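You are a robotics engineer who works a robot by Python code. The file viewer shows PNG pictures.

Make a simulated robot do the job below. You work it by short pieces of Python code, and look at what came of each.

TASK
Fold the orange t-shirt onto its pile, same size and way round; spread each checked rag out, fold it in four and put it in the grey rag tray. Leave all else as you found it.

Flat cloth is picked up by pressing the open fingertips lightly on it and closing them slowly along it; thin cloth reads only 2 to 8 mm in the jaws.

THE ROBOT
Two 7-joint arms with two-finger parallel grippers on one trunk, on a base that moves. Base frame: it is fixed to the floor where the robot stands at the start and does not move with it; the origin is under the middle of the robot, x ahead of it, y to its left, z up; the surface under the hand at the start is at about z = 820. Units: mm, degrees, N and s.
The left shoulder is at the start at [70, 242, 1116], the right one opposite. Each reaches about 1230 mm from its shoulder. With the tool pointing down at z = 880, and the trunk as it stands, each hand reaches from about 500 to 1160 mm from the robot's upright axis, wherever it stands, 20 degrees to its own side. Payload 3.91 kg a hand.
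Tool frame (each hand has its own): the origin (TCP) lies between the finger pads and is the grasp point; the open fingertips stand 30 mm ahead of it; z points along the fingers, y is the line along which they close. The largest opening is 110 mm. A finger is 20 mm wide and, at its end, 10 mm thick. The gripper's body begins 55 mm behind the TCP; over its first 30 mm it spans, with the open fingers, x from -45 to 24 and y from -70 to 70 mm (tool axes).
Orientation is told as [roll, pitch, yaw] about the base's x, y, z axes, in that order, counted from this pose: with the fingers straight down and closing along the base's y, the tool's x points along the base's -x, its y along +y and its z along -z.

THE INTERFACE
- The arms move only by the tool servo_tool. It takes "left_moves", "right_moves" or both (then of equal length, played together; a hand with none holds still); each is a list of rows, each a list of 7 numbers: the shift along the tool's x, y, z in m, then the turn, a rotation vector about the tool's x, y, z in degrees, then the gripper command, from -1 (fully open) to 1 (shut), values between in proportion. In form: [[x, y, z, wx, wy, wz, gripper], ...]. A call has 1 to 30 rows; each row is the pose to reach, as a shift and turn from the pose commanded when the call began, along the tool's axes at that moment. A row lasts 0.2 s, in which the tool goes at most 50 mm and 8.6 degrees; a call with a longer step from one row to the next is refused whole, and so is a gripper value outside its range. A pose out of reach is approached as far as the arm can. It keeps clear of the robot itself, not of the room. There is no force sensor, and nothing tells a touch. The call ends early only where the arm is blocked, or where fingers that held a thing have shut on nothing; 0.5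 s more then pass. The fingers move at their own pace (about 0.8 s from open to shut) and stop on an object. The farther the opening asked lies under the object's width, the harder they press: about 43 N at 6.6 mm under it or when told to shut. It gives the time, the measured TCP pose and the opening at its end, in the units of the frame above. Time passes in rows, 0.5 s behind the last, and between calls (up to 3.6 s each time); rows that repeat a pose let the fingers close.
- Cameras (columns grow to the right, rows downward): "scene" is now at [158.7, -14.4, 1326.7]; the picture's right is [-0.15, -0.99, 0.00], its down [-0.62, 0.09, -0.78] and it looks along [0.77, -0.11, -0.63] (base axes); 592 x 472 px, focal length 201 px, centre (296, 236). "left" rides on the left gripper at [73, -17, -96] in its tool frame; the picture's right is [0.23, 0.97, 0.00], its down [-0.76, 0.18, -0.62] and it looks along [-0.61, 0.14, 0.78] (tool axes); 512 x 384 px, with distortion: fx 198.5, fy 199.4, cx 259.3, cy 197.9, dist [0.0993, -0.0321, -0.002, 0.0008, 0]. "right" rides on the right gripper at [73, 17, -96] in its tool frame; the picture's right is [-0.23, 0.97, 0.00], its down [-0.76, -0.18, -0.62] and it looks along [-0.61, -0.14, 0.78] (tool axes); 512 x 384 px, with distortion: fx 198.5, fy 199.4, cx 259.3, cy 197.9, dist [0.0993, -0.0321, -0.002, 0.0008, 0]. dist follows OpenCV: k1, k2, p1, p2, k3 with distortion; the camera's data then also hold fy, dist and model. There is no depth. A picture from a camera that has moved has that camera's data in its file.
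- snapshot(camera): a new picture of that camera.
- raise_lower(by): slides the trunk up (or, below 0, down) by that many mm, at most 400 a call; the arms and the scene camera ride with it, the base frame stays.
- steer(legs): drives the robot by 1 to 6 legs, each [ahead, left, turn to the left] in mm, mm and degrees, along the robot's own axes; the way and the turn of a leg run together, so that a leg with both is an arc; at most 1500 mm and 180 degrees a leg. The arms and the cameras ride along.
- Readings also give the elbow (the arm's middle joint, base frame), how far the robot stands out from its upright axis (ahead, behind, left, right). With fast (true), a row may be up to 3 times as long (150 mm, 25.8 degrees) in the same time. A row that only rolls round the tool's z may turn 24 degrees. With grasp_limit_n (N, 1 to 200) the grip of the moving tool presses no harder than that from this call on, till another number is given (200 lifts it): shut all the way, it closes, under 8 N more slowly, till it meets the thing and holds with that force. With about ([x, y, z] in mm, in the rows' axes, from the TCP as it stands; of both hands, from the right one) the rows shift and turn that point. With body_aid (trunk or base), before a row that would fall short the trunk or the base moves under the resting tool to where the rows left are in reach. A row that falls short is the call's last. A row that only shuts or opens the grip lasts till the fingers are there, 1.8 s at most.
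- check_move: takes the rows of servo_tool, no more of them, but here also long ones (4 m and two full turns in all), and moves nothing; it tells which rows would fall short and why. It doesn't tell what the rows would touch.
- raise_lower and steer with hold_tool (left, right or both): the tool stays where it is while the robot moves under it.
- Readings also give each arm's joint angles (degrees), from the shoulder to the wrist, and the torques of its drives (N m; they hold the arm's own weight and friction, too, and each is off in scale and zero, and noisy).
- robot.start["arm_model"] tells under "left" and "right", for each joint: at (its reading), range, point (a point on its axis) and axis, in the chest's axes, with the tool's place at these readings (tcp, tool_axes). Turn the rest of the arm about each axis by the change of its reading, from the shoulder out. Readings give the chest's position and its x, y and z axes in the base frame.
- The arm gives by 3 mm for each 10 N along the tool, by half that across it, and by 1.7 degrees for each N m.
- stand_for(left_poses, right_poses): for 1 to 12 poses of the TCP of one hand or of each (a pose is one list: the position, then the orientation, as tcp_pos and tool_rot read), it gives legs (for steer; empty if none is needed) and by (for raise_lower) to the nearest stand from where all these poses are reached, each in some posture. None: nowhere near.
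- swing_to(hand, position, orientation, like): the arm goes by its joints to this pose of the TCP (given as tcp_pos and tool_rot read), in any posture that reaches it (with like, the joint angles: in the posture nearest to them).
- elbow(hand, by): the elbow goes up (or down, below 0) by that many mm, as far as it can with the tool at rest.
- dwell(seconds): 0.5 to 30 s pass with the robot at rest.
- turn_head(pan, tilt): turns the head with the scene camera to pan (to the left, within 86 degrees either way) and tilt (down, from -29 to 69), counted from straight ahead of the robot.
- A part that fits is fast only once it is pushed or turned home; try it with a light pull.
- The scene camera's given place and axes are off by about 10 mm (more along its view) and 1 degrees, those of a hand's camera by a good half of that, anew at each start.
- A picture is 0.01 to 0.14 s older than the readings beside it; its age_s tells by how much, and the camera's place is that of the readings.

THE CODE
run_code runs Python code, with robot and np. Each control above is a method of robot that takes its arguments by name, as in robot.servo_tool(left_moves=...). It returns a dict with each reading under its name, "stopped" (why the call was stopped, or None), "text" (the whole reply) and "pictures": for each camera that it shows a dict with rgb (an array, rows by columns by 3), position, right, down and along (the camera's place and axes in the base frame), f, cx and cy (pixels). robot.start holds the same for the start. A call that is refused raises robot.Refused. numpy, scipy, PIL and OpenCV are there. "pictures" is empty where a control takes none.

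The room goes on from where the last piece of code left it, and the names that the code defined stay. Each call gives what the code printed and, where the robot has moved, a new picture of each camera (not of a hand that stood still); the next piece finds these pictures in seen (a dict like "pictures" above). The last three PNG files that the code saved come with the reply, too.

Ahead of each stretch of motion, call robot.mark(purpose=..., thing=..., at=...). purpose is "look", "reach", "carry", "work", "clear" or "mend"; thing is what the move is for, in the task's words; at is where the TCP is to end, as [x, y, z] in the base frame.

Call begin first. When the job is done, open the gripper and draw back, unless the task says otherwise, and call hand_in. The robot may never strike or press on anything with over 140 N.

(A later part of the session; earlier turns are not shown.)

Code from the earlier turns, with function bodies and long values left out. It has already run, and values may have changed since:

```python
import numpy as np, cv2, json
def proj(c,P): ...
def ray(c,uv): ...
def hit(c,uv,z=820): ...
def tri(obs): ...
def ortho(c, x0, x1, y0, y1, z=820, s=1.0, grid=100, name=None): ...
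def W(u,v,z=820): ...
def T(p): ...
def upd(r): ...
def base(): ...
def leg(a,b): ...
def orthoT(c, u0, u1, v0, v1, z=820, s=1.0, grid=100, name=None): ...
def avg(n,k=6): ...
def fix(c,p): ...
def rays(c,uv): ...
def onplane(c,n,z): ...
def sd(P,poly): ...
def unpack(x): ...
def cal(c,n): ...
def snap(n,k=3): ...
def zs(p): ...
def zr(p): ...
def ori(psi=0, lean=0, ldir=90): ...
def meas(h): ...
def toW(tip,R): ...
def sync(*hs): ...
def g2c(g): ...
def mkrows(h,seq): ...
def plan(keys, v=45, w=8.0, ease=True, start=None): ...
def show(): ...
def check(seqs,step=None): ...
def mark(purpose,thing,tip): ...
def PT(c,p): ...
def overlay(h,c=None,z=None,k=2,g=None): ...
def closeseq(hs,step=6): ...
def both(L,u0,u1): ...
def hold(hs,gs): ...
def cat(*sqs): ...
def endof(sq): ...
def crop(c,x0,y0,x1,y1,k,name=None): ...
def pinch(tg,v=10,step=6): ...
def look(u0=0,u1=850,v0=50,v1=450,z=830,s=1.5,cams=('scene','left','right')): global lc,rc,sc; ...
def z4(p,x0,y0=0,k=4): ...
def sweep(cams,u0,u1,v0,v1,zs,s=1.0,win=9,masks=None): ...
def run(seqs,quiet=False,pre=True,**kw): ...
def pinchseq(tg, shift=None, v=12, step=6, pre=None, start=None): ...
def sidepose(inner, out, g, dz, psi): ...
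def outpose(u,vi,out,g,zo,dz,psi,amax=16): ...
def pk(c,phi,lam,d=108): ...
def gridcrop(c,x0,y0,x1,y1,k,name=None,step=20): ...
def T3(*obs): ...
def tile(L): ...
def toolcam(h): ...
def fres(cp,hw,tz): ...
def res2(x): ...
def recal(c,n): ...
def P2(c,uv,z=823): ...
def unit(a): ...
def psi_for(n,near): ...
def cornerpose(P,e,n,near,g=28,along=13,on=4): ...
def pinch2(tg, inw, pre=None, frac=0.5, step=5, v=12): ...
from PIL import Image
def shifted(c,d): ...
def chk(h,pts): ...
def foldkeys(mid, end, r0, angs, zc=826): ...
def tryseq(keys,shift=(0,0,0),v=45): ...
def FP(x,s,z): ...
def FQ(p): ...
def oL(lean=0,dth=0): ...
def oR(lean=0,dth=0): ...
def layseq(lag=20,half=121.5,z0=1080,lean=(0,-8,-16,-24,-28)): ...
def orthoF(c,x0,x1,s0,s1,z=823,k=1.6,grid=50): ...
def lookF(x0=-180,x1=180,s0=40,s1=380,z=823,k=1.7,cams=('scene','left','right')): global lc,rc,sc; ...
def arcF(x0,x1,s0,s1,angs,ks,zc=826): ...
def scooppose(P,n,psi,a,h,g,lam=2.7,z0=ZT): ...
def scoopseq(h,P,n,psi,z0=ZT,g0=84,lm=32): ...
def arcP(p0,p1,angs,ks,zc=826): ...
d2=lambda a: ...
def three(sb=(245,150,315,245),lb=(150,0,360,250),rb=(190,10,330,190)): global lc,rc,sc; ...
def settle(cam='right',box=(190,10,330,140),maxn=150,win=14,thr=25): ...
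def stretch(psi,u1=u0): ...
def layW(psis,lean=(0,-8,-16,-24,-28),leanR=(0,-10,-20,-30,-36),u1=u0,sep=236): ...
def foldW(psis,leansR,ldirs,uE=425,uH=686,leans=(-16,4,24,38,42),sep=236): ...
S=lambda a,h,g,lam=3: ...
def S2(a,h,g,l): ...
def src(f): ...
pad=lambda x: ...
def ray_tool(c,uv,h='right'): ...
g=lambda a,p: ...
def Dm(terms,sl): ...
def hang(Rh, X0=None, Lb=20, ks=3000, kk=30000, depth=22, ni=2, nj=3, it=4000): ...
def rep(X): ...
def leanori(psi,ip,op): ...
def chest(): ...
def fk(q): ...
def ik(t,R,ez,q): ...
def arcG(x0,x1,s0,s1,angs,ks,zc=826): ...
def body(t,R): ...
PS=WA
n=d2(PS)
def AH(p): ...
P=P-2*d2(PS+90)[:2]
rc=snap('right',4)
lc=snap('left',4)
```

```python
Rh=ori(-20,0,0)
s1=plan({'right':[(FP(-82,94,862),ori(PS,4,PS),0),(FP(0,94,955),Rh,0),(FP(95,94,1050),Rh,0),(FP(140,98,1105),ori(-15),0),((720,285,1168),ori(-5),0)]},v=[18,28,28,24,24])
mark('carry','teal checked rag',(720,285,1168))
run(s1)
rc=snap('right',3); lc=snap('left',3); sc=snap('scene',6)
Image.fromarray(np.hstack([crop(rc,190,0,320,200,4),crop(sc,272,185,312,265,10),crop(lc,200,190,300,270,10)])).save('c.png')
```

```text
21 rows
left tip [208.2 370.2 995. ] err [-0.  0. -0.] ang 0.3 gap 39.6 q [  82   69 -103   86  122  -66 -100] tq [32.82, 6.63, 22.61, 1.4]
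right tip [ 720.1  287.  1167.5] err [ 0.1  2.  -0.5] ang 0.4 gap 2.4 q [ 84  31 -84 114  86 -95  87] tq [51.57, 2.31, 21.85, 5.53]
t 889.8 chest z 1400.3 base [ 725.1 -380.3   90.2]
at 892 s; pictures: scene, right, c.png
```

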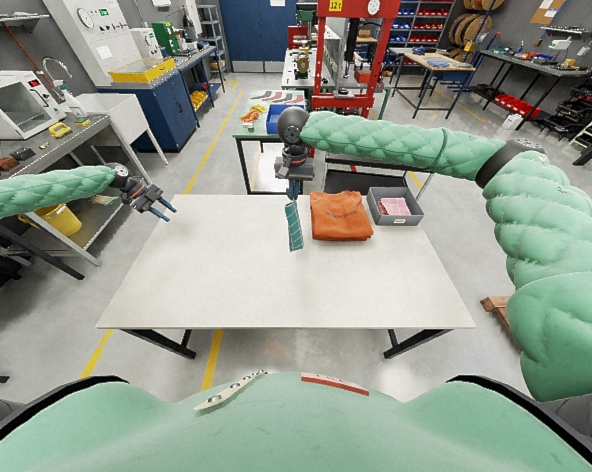

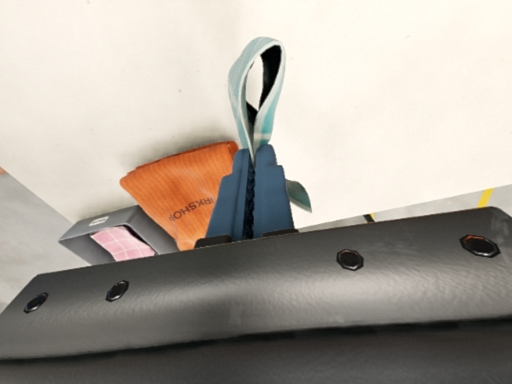

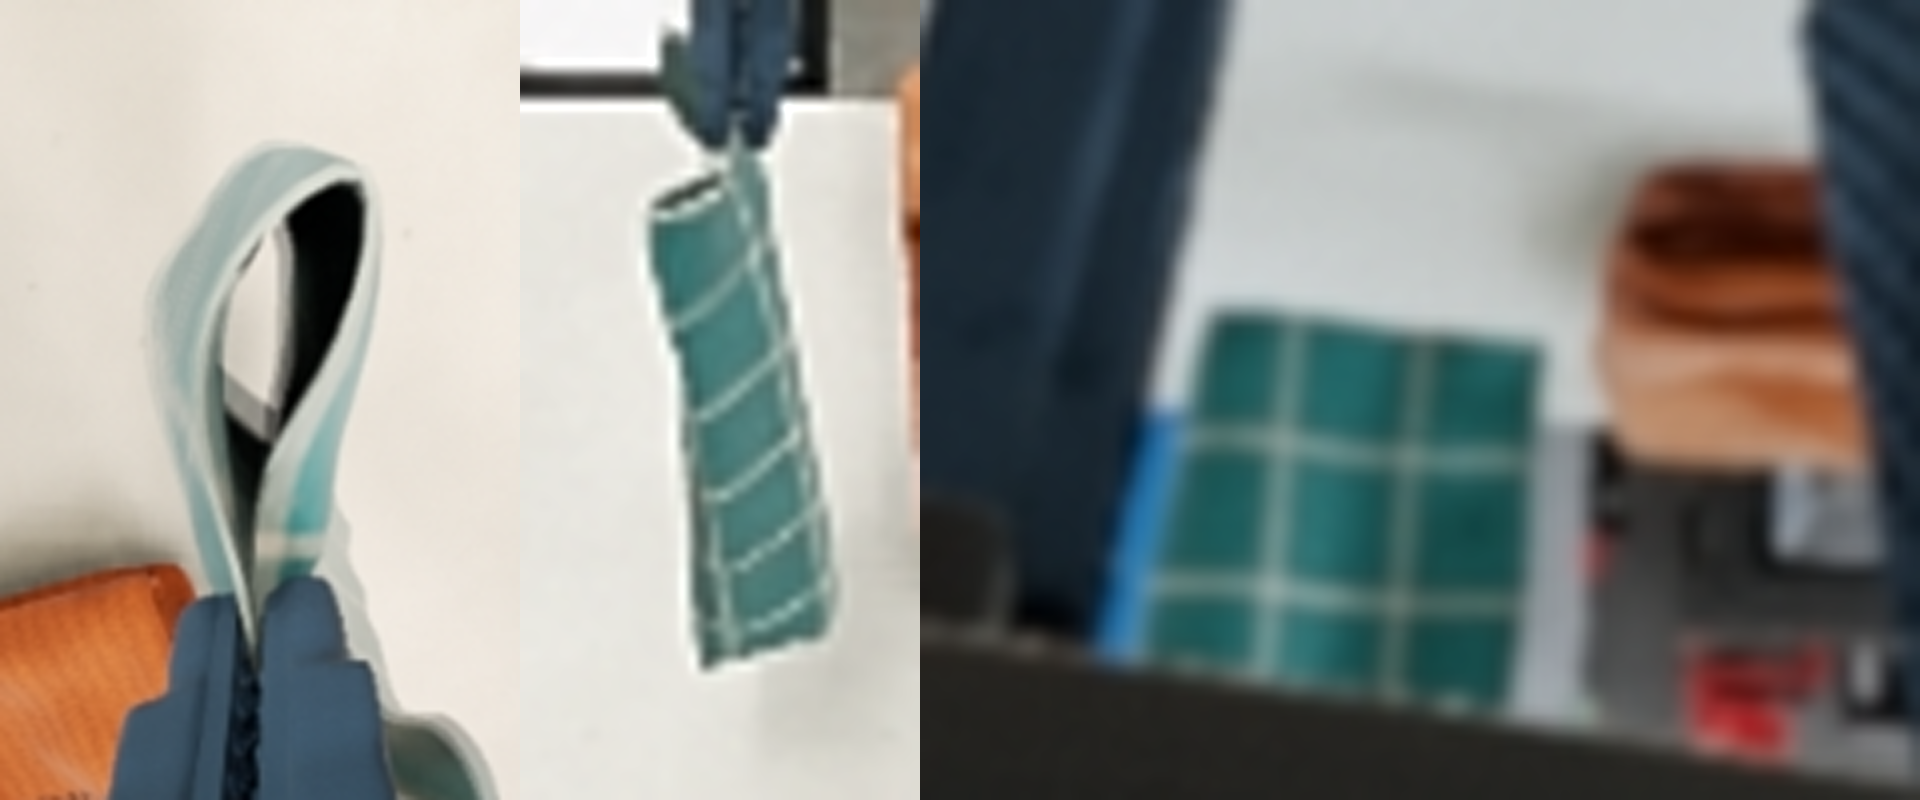

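View /workdir/runs/start0/c.png

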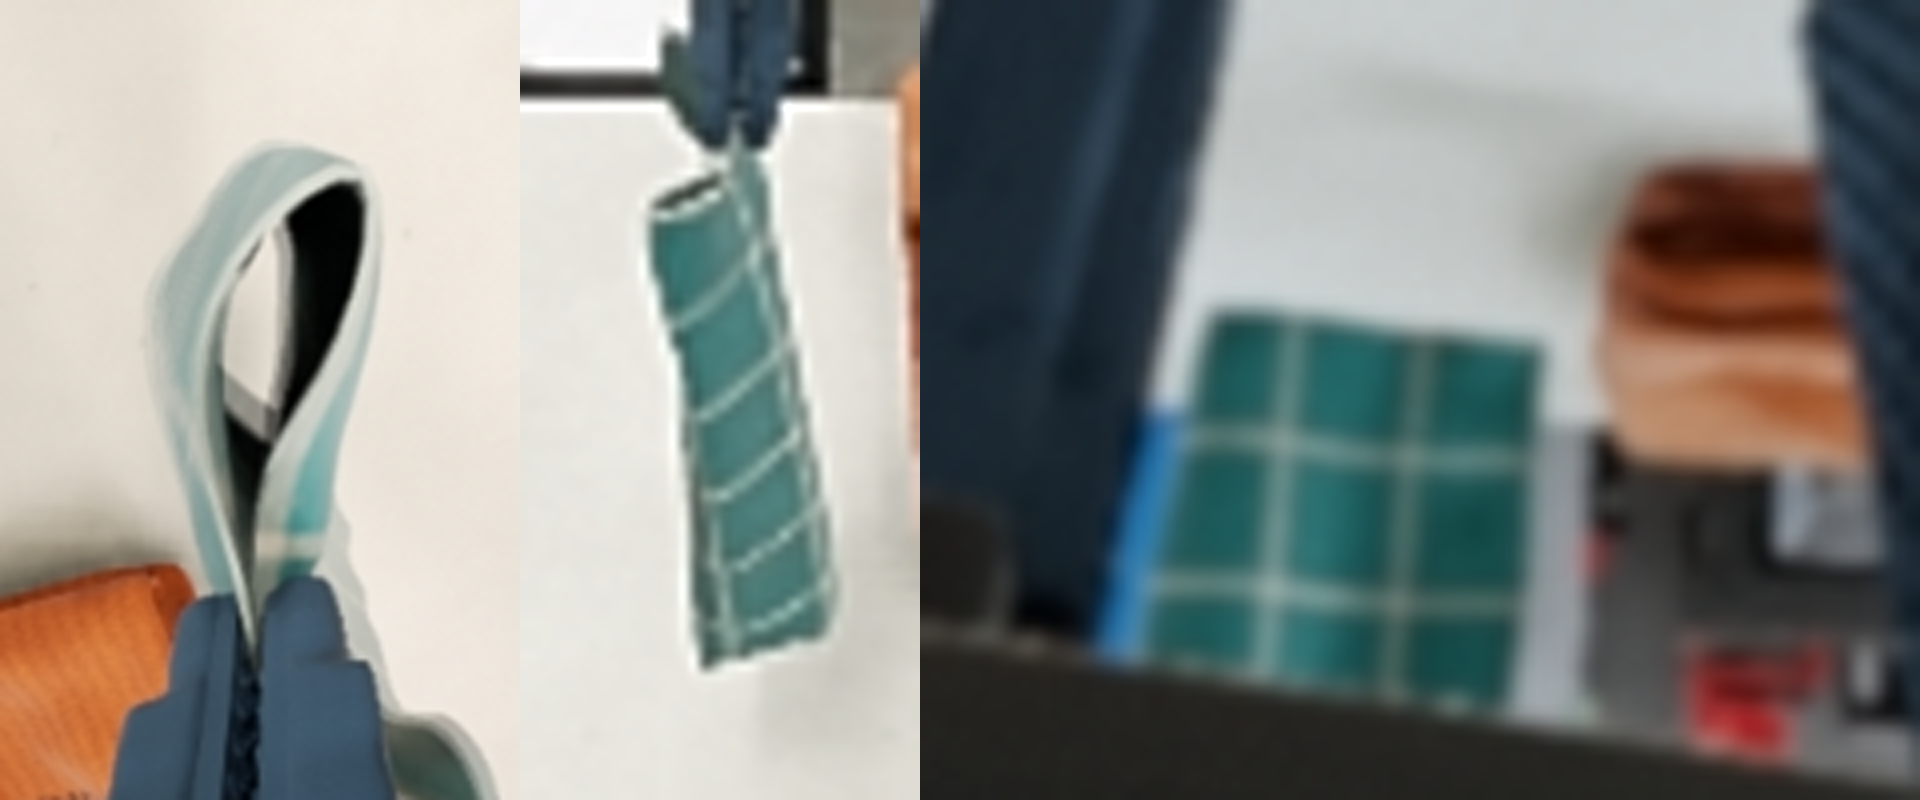

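```python
tp=meas('right')[0]
print('near',T3((lc,(228.7,220.6)),(sc,(290.0,251.2)))[0]-tp)
for uv in ((228.7,220.6),(237,220.7),(249.5,223),(261.5,224.3)):
    a,b=np.array(P2(lc,uv,900.)),np.array(P2(lc,uv,950.)); k=(712-a[0])/(b[0]-a[0]); print(uv,np.round(a+(b-a)*k-tp))
print('+u side',P2(sc,(302.5,248.5),tp[2]-248)-tp)
Image.fromarray(np.hstack([g(crop(rc,220,30,300,130,9),.7),crop(sc,372,190,417,220,30)])).save('b.png')
```

```text
near [ -12.5  -38.5 -252.4]
(228.7, 220.6) [  -8.  -41. -255.]
(237, 220.7) [  -8.  -14. -255.]
(249.5, 223) [  -8.   27. -249.]
(261.5, 224.3) [  -8.   66. -247.]
+u side [  40.1  -25.2 -248. ]
at 892 s; pictures: none, as the robot has not moved
```

View /workdir/runs/start0/b.png

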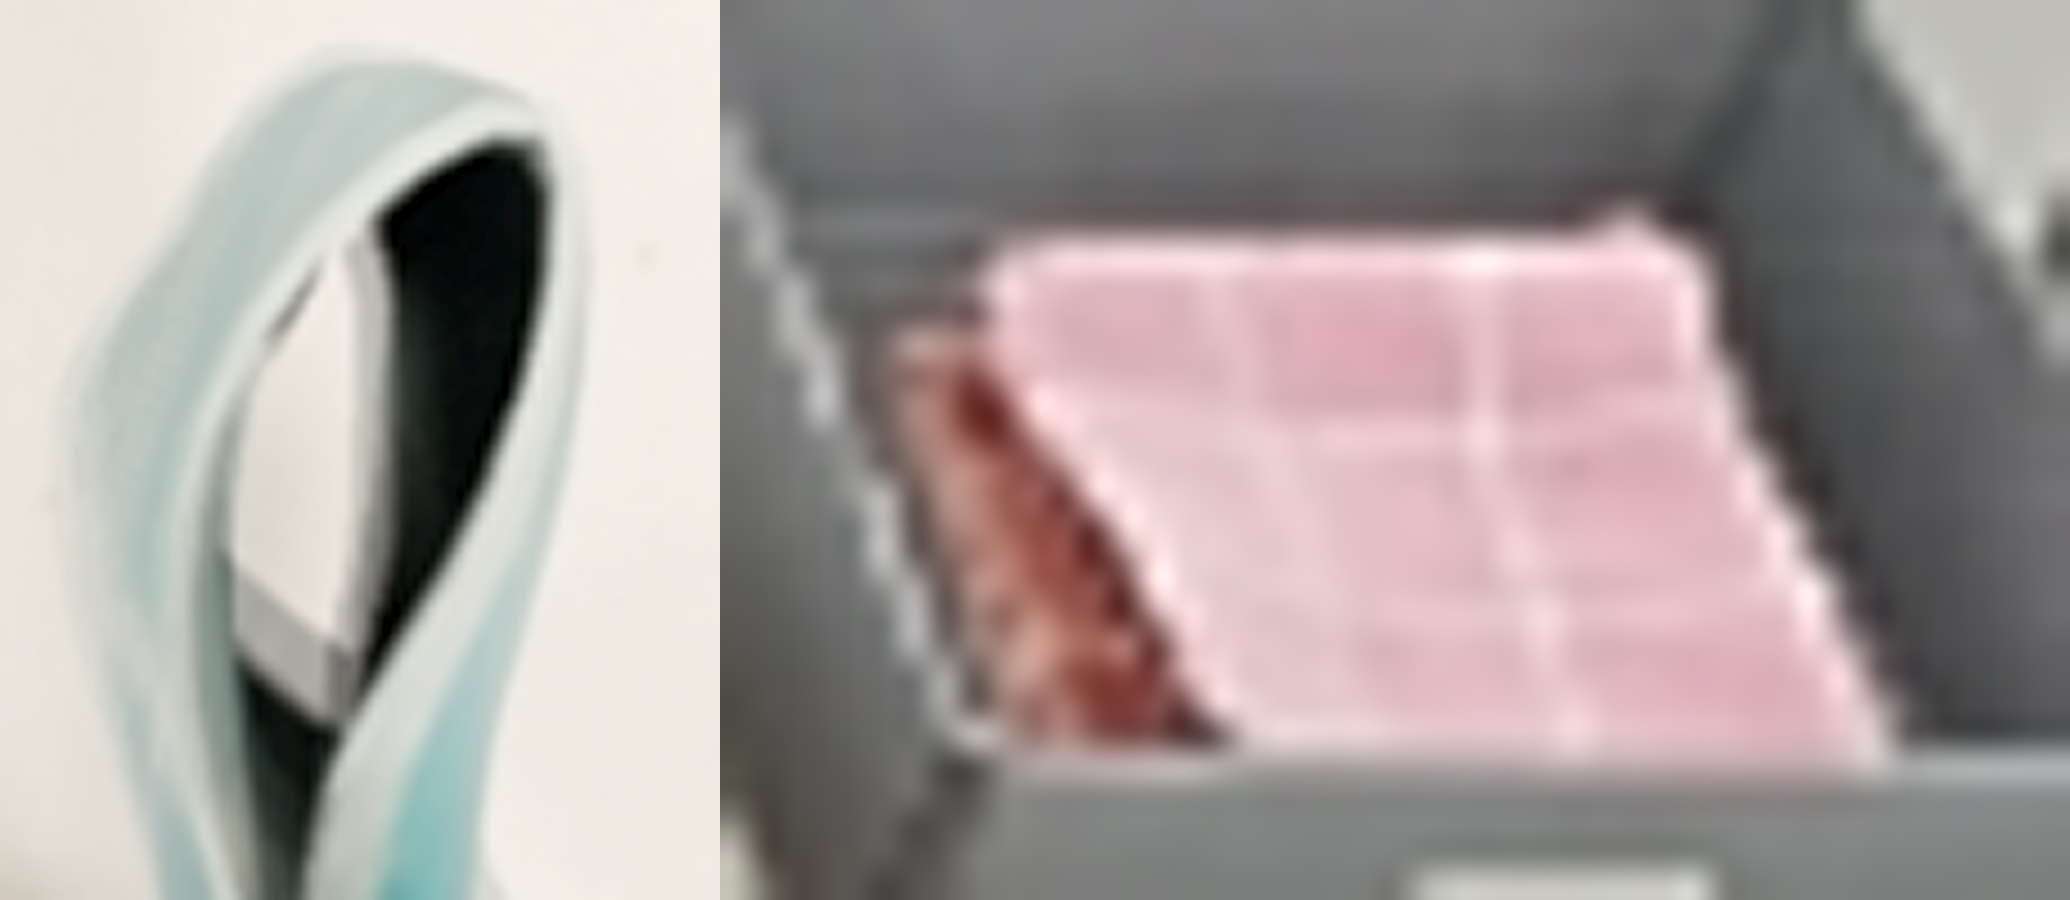

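```python
VT=603
sA=plan({'right':[((950,445,1193),ori(0),0),((1140,580,1193),ori(0),0),((1186,VT,1176),ori(0),0),((1191,VT,1132),ori(0),0)]},v=[45,38,20,14])
mark('carry','teal checked rag',(1191,VT,1132))
run(sA)
rc=snap('right',4); sc=snap('scene',6)
Image.fromarray(np.hstack([crop(rc,170,0,340,250,4),crop(sc,360,140,440,240,10)])).save('c.png')
```

```text
20 rows
left tip [208.5 370.2 995.2] err [ 0.3 -0.   0.2] ang 0.3 gap 39.6 q [  82   69 -103   86  123  -66 -100] tq [32.25, 6.19, 22.58, 2.1]
right tip [1189.8  607.5 1129.1] err [-1.2  4.5 -2.9] ang 0.2 gap 2.4 q [ 84  44 -84  62  85 -90  18] tq [58.54, 4.04, 20.55, 5.61]
t 896.6 chest z 1400.8 base [ 725.1 -380.2   90.2]
at 898 s; pictures: scene, right, c.png
```

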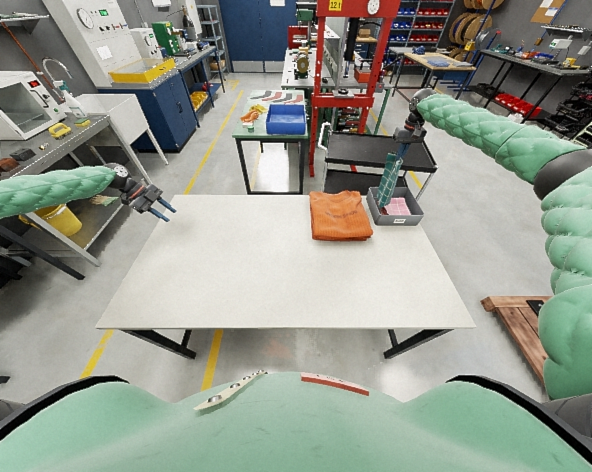

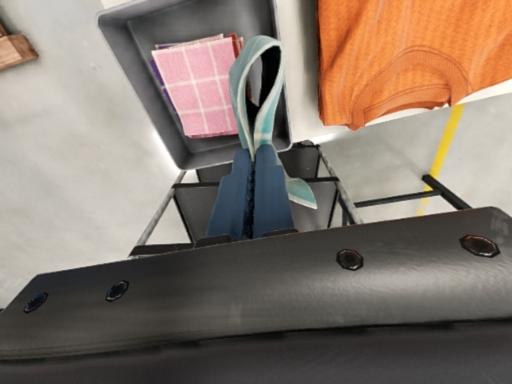

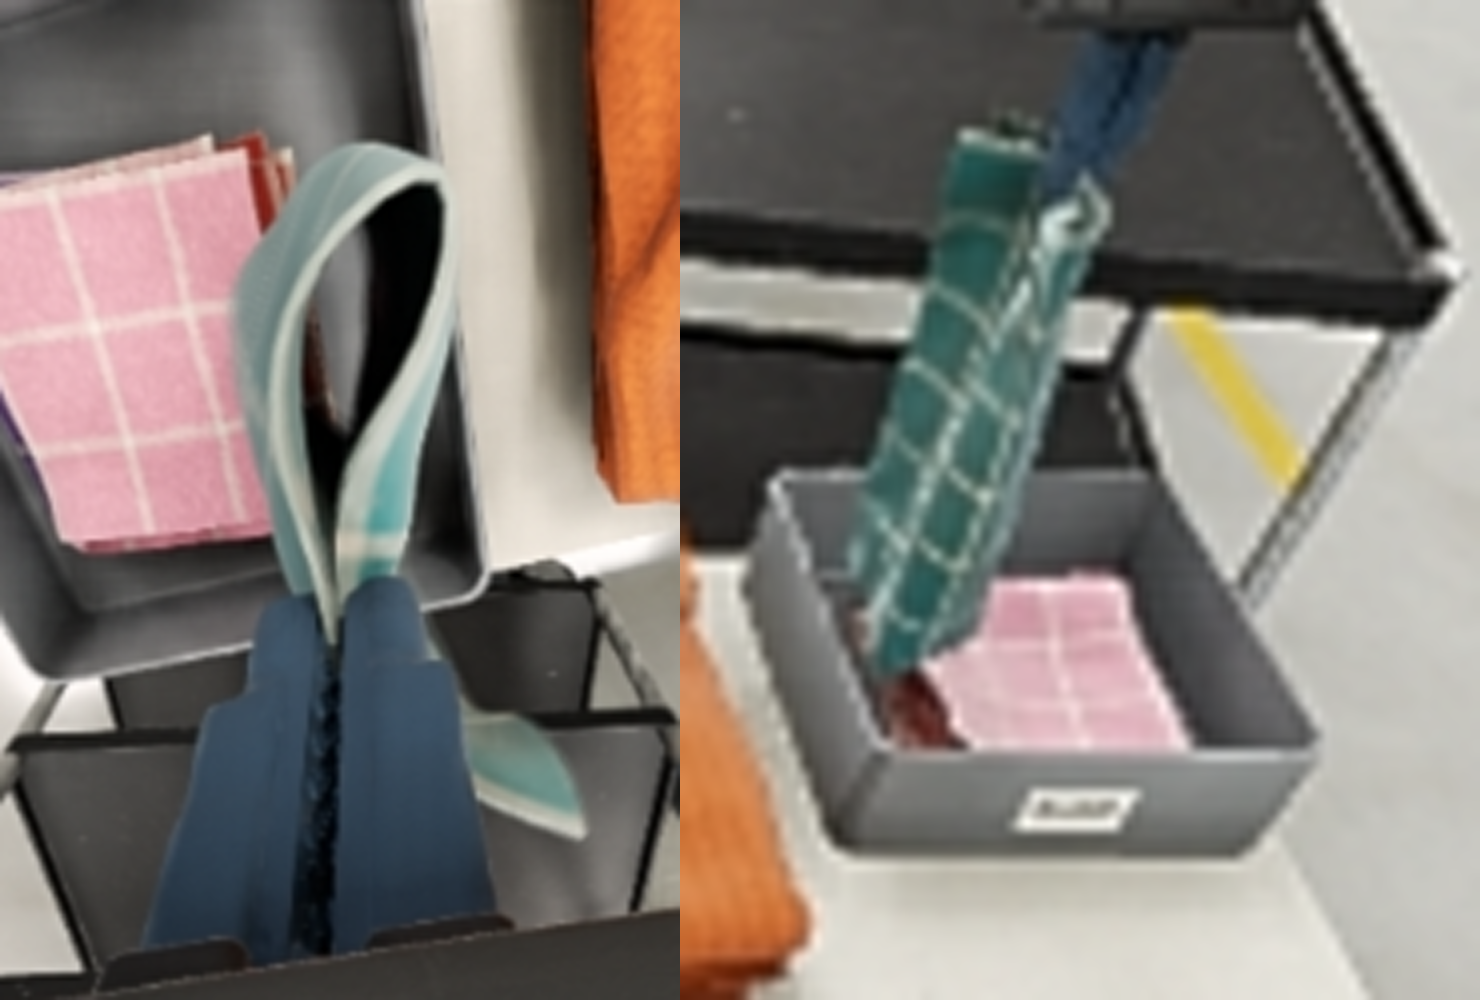

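```python
sync('right')
s2=plan({'right':[((1197,VT,1112),ori(0),0),((1235,VT,1107),ori(0,2,180),0),((1275,VT,1101),ori(0,6,180),0),((1300,VT,1089),ori(0,8,180),0),((1322,VT,1068),ori(0,7,180),0)]},v=12)
mark('work','teal checked rag',(1322,VT,1068))
run(s2)
look(1160,1400,480,720,z=862,s=3.5,cams=('scene','right'))
```

```text
15 rows
left tip [209.1 370.3 995.3] err [0.8 0.1 0.3] ang 0.3 gap 39.6 q [  82   69 -103   86  123  -66 -100] tq [32.89, 6.38, 23.28, 2.06]
right tip [1323.   603.3 1068.1] err [1.  0.3 0.1] ang 0.2 gap 2.4 q [ 79  46 -80  47  90 -86   1] tq [57.0, 7.1, 17.78, 6.01]
t 901.1 chest z 1400.5 base [ 725.1 -380.2   90.2]
at 902 s; pictures: scene, right, a.png
```

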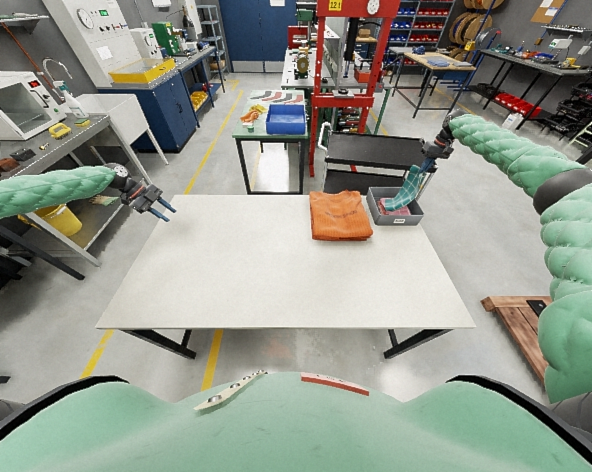

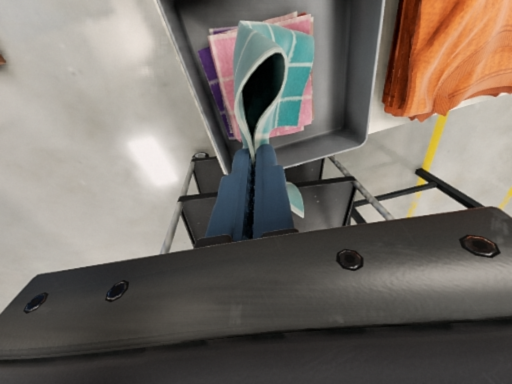

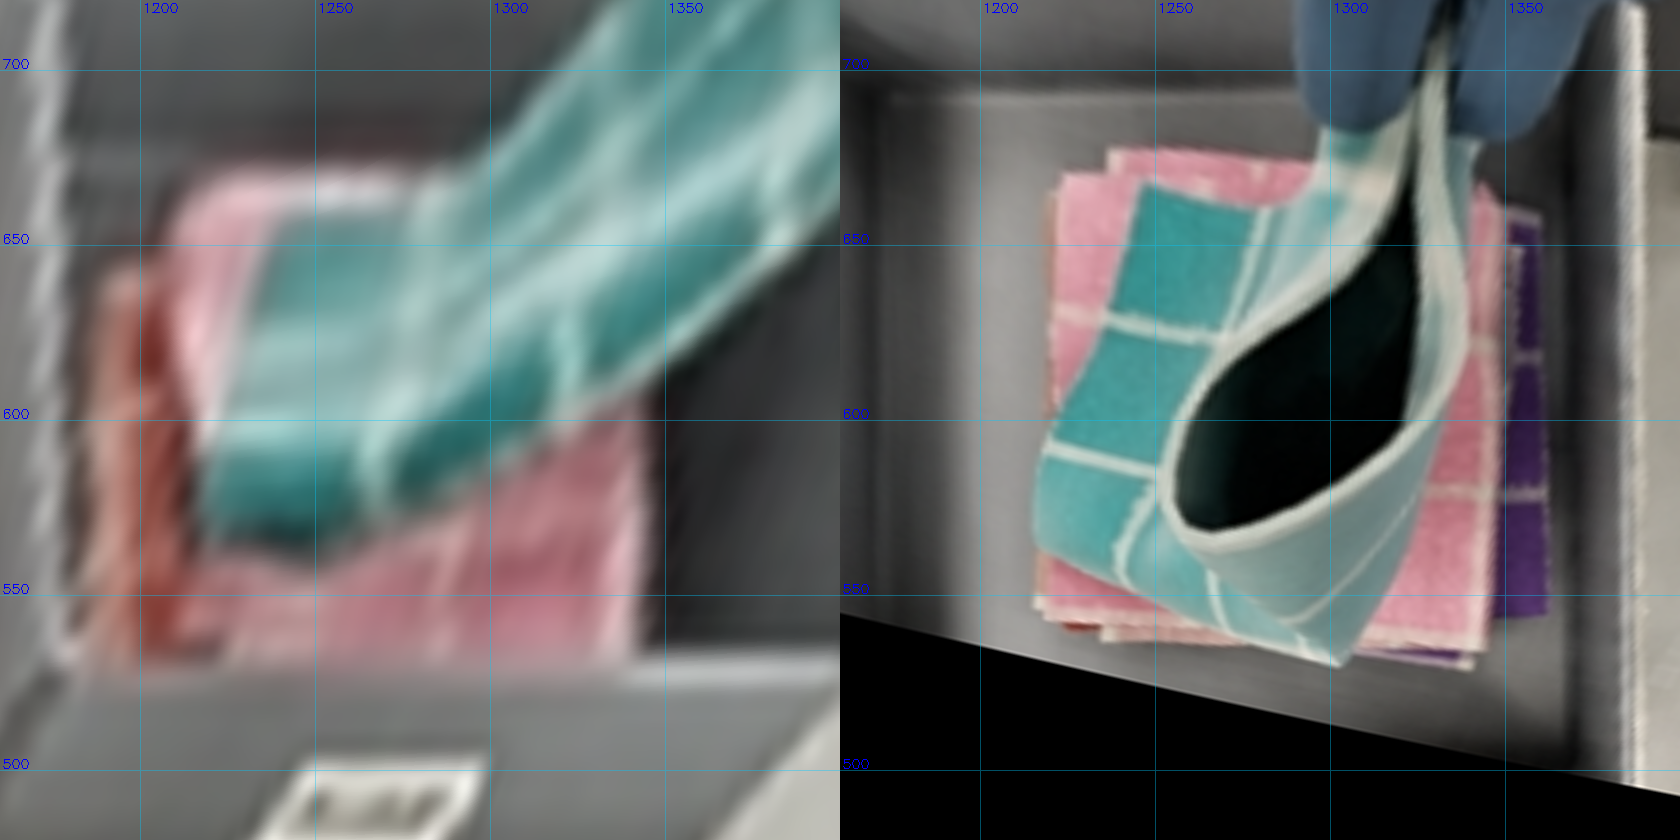

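View /workdir/runs/start0/a.png

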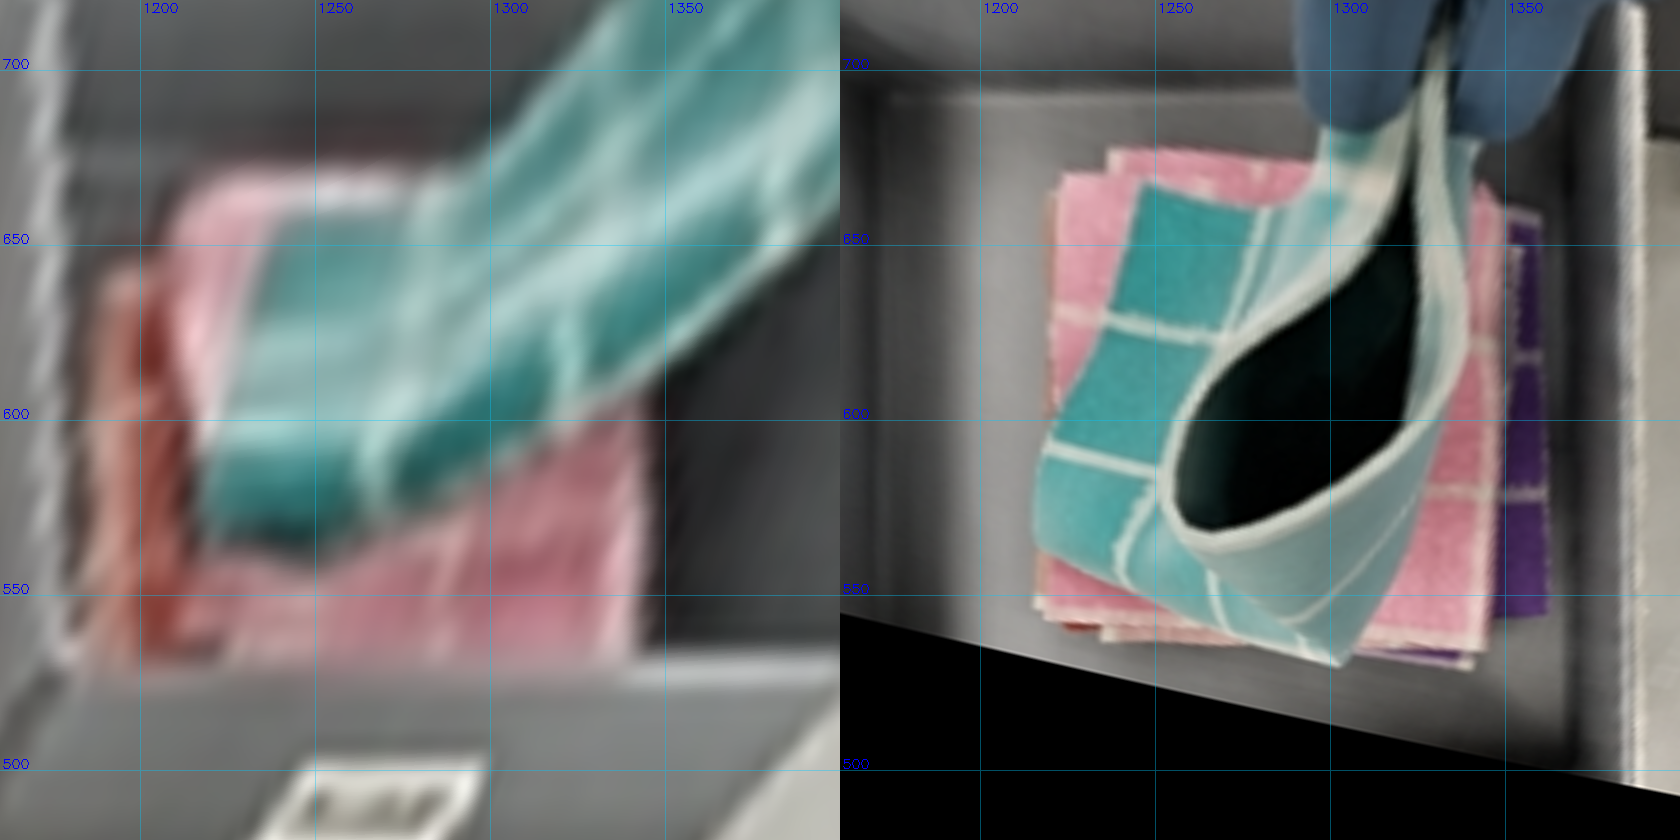

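```python
rc=snap('right',10); sc=snap('scene',12)
Image.fromarray(np.hstack([g(crop(rc,255,15,335,145,7.5),.8)[:975],g(crop(sc,376,190,416,220,32.5),.8)[:975]])).save('b.png')
```

```text
at 902 s; pictures: b.png
```

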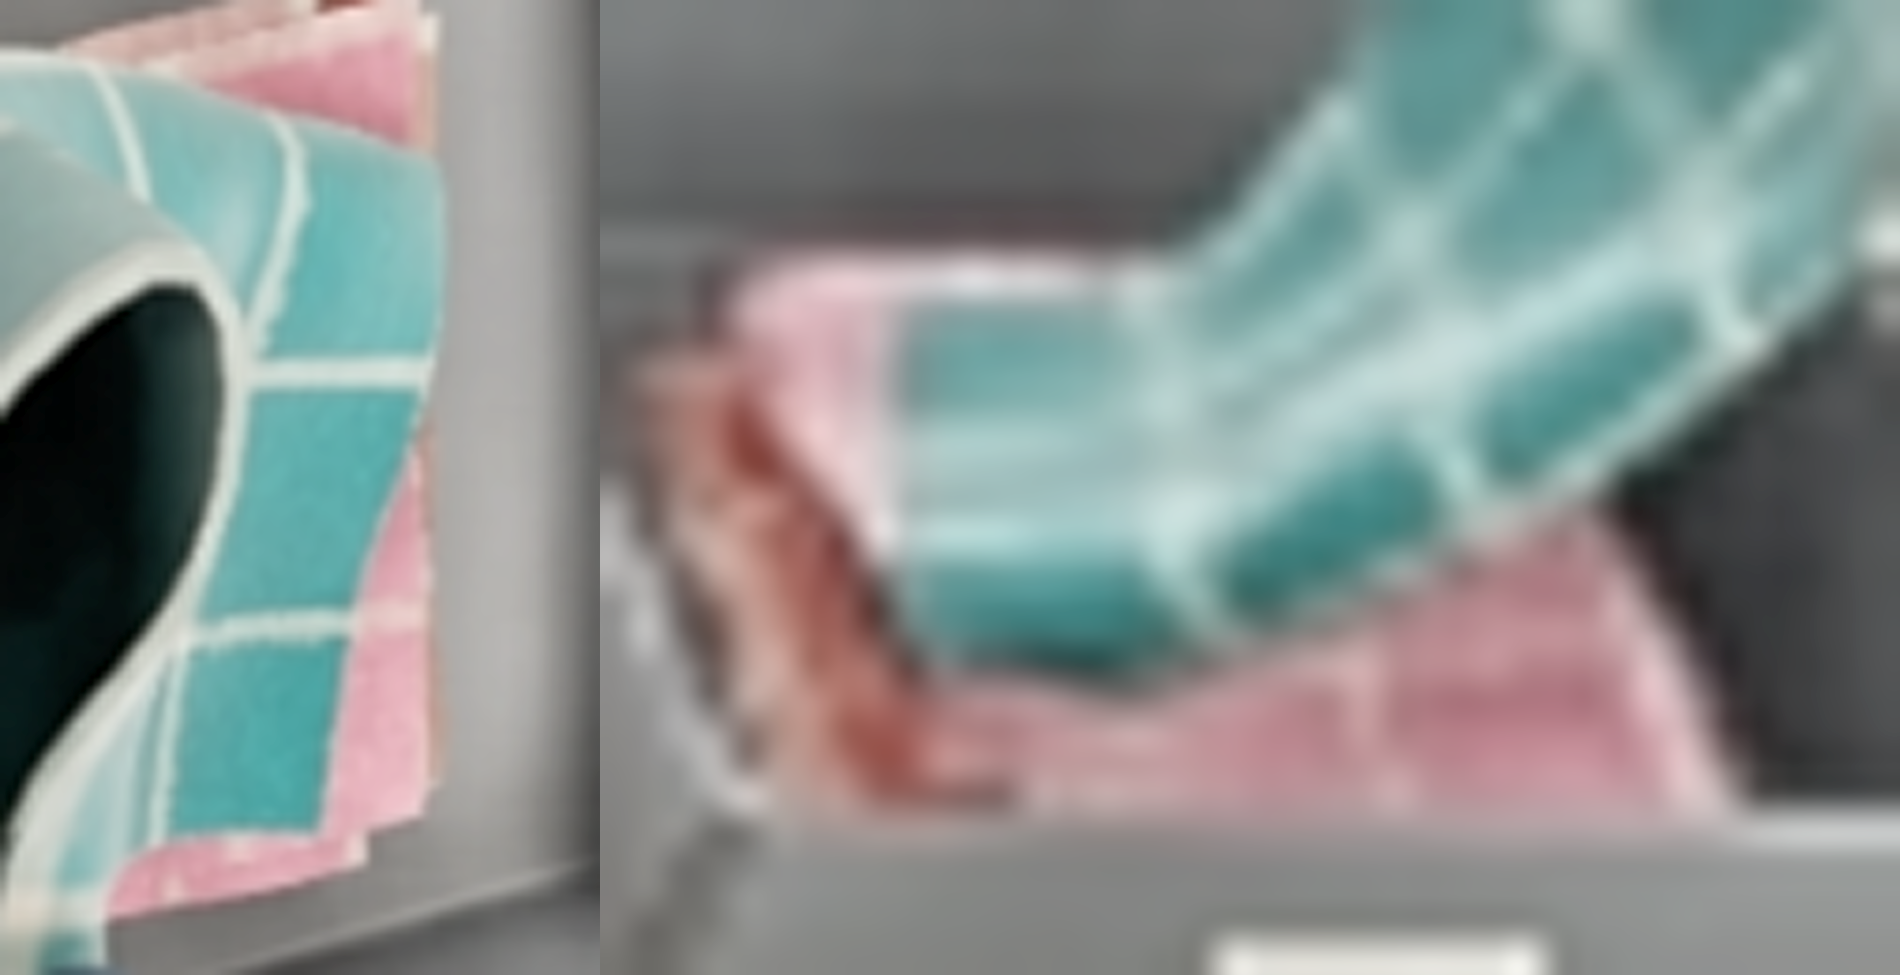

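View /workdir/runs/start0/b.png

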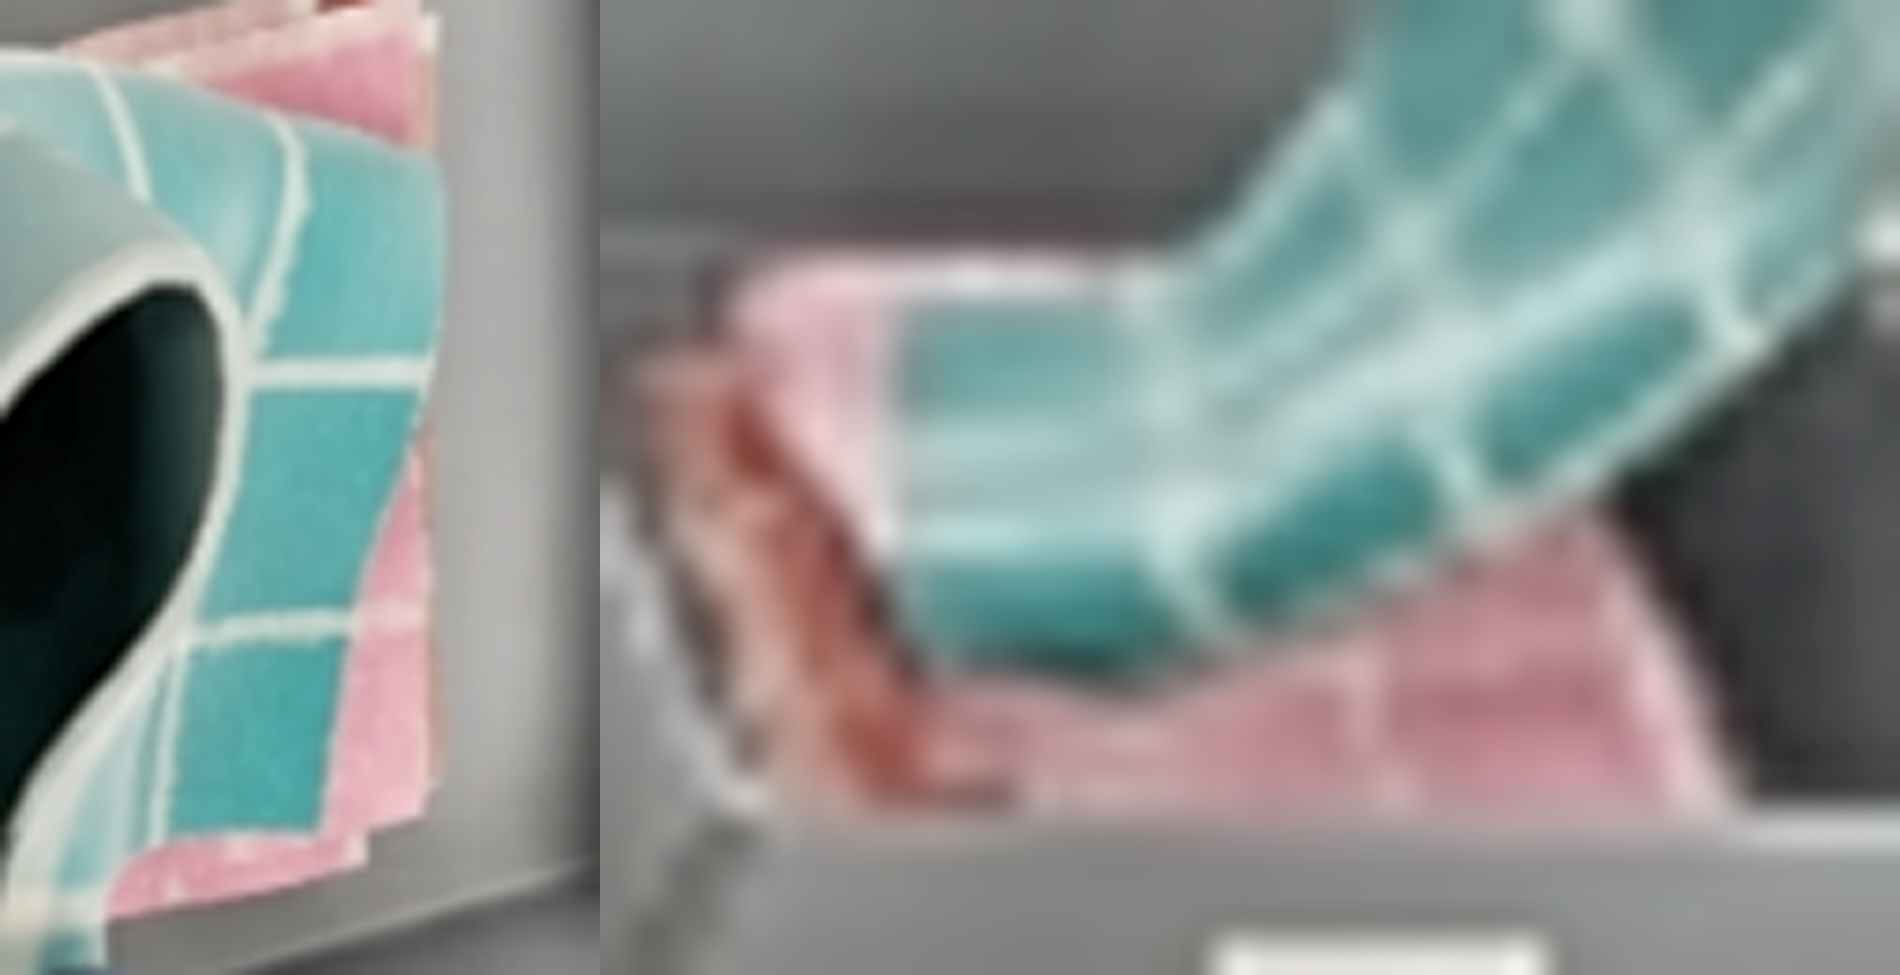

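```python
s1=plan({'right':[((1339,600,1034),ori(-1,4,180),0),((1349,598,995),ori(-3,0,0),0),((1338,599,968),ori(-5,8,-5),0),((1300,603,948),ori(-7,20,-7),0),((1270,606,918),ori(-8,27,-8),0),((1259,607,896),ori(-8,29,-8),0)]},v=15)
mark('work','teal checked rag',(1259,607,896))
run(s1)
look(1160,1400,480,720,z=868,s=3.5,cams=('scene','right'))
```

```text
17 rows
left tip [208.6 370.  995.5] err [ 0.3 -0.3  0.5] ang 0.3 gap 39.6 q [  82   69 -103   86  123  -66 -100] tq [32.21, 5.37, 22.31, 1.23]
right tip [1258.9  606.8  896.2] err [-0.1 -0.2  0.2] ang 0.4 gap 2.4 q [ 74  33 -97  46  64 -82  28] tq [60.49, 6.02, 16.11, 2.67]
t 906.0 chest z 1401.3 base [ 725.1 -380.3   90.2]
at 906 s; pictures: scene, right, a.png
```

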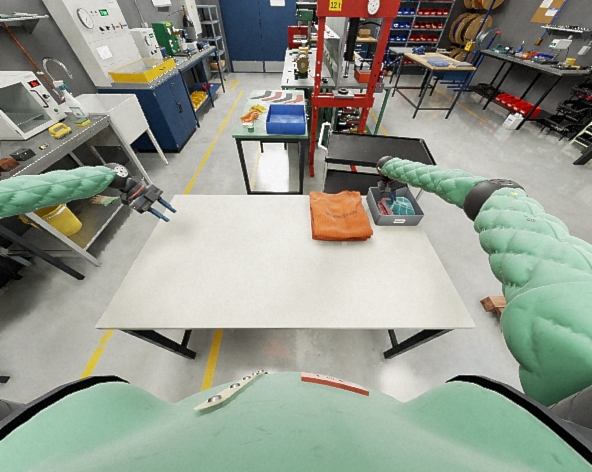

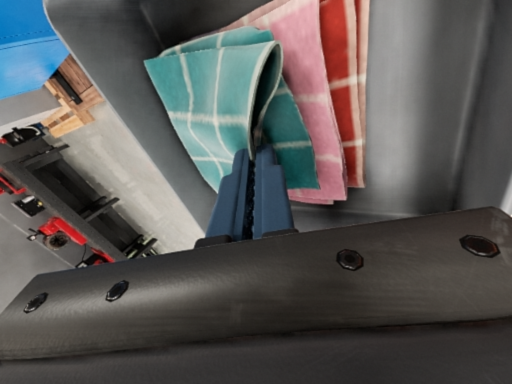

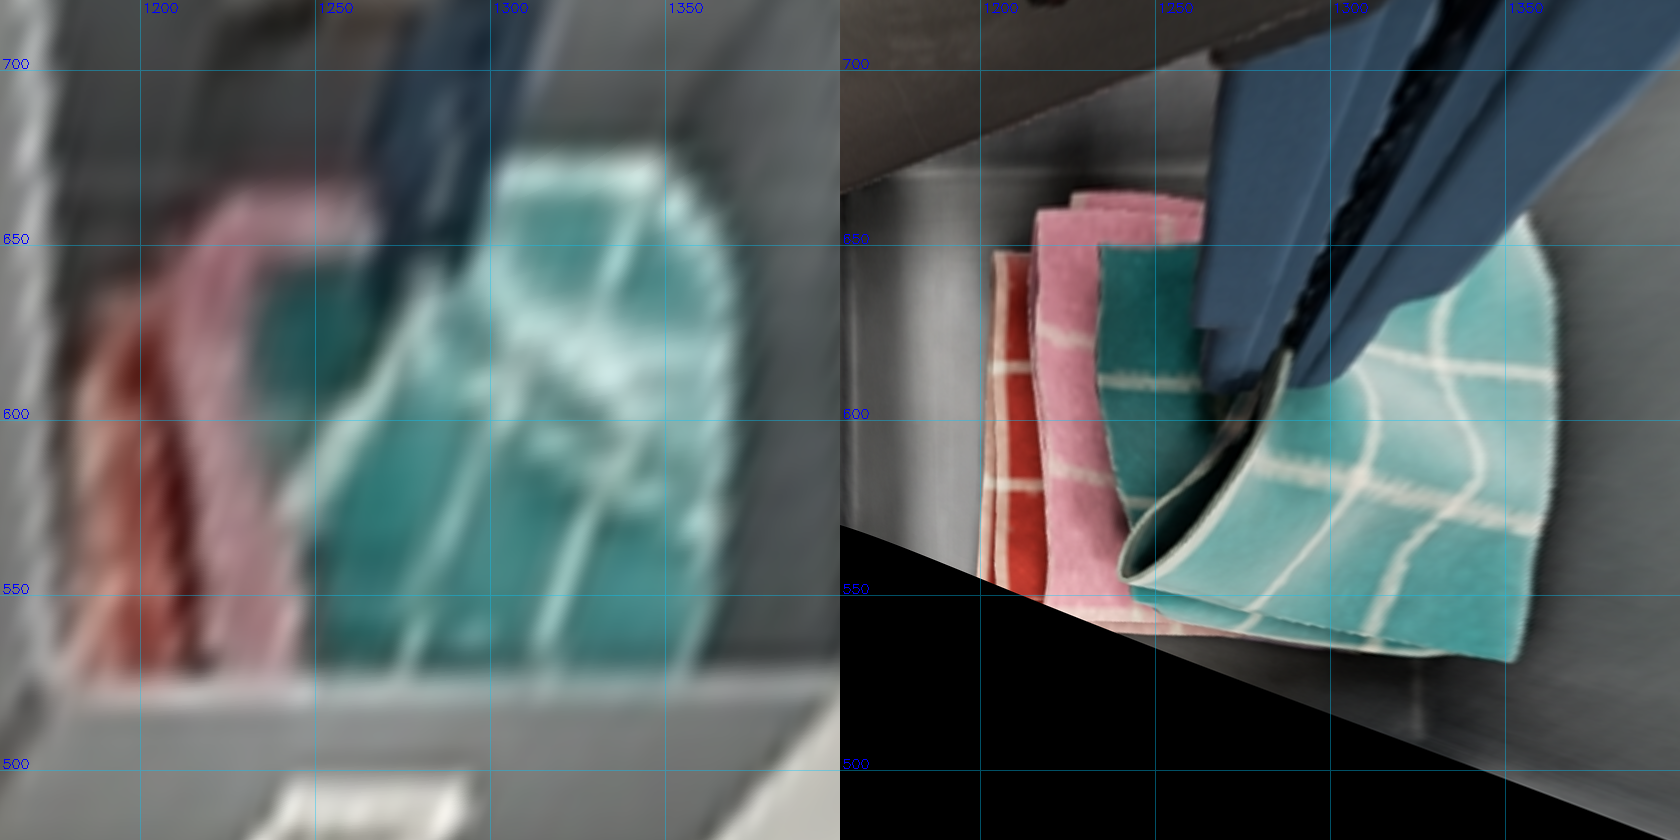

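View /workdir/runs/start0/a.png

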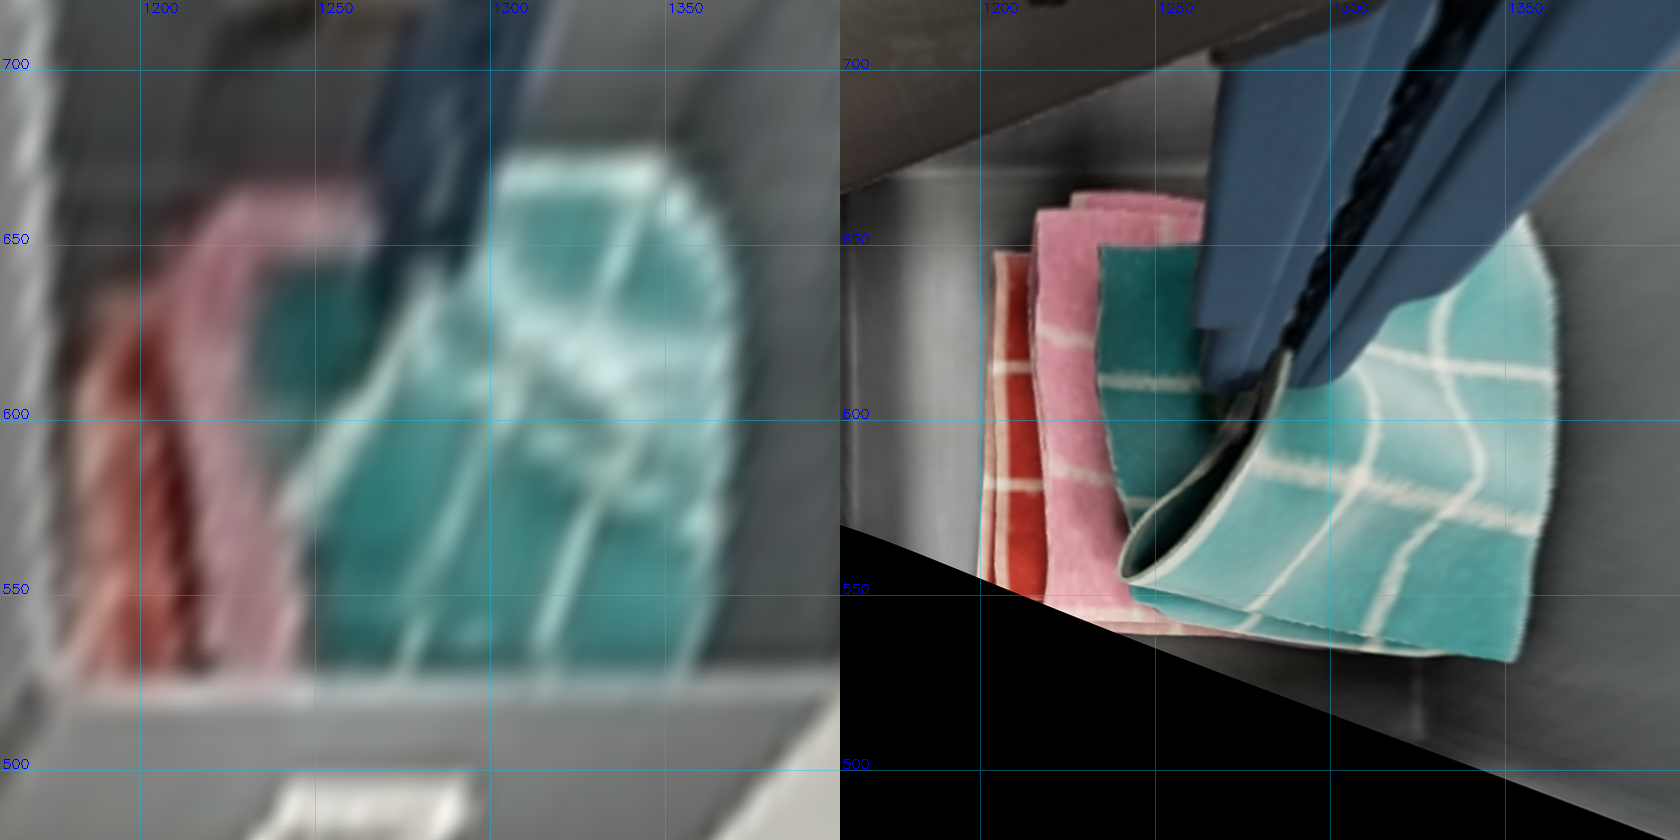

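```python
R25=ori(-4,29,-4)
s1={'right':[((1255,604,890),ori(-6,29,-6),0),((1253,602,885),R25,0),((1253,602,885),R25,22),((1252,602,885),R25,22)]}
s2=plan({'right':[((1236,602,885),R25,22),((1221,603,896),ori(-3,26,0),22),((1218,598,935),ori(8,14,0),30),((1245,575,985),ori(40,0,0),48)]},v=[9,14,24,32],start=endof(s1))
mark('clear','teal checked rag',(1245,575,985))
run(cat(s1,s2))
look(1160,1400,480,720,z=870,s=3.5,cams=('scene','right'))
```

```text
15 rows
left tip [208.7 370.4 995.1] err [0.4 0.1 0.1] ang 0.3 gap 39.6 q [  82   69 -103   86  123  -66 -100] tq [32.21, 6.23, 23.14, 2.12]
right tip [1244.4  574.9  985.1] err [-0.6 -0.1  0.1] ang 0.3 gap 47.6 q [ 77  47 -88  61  86 -78 -26] tq [55.3, 7.61, 19.69, 4.93]
t 909.8 chest z 1400.8 base [ 725.1 -380.2   90.2]
at 910 s; pictures: scene, right, a.png
```

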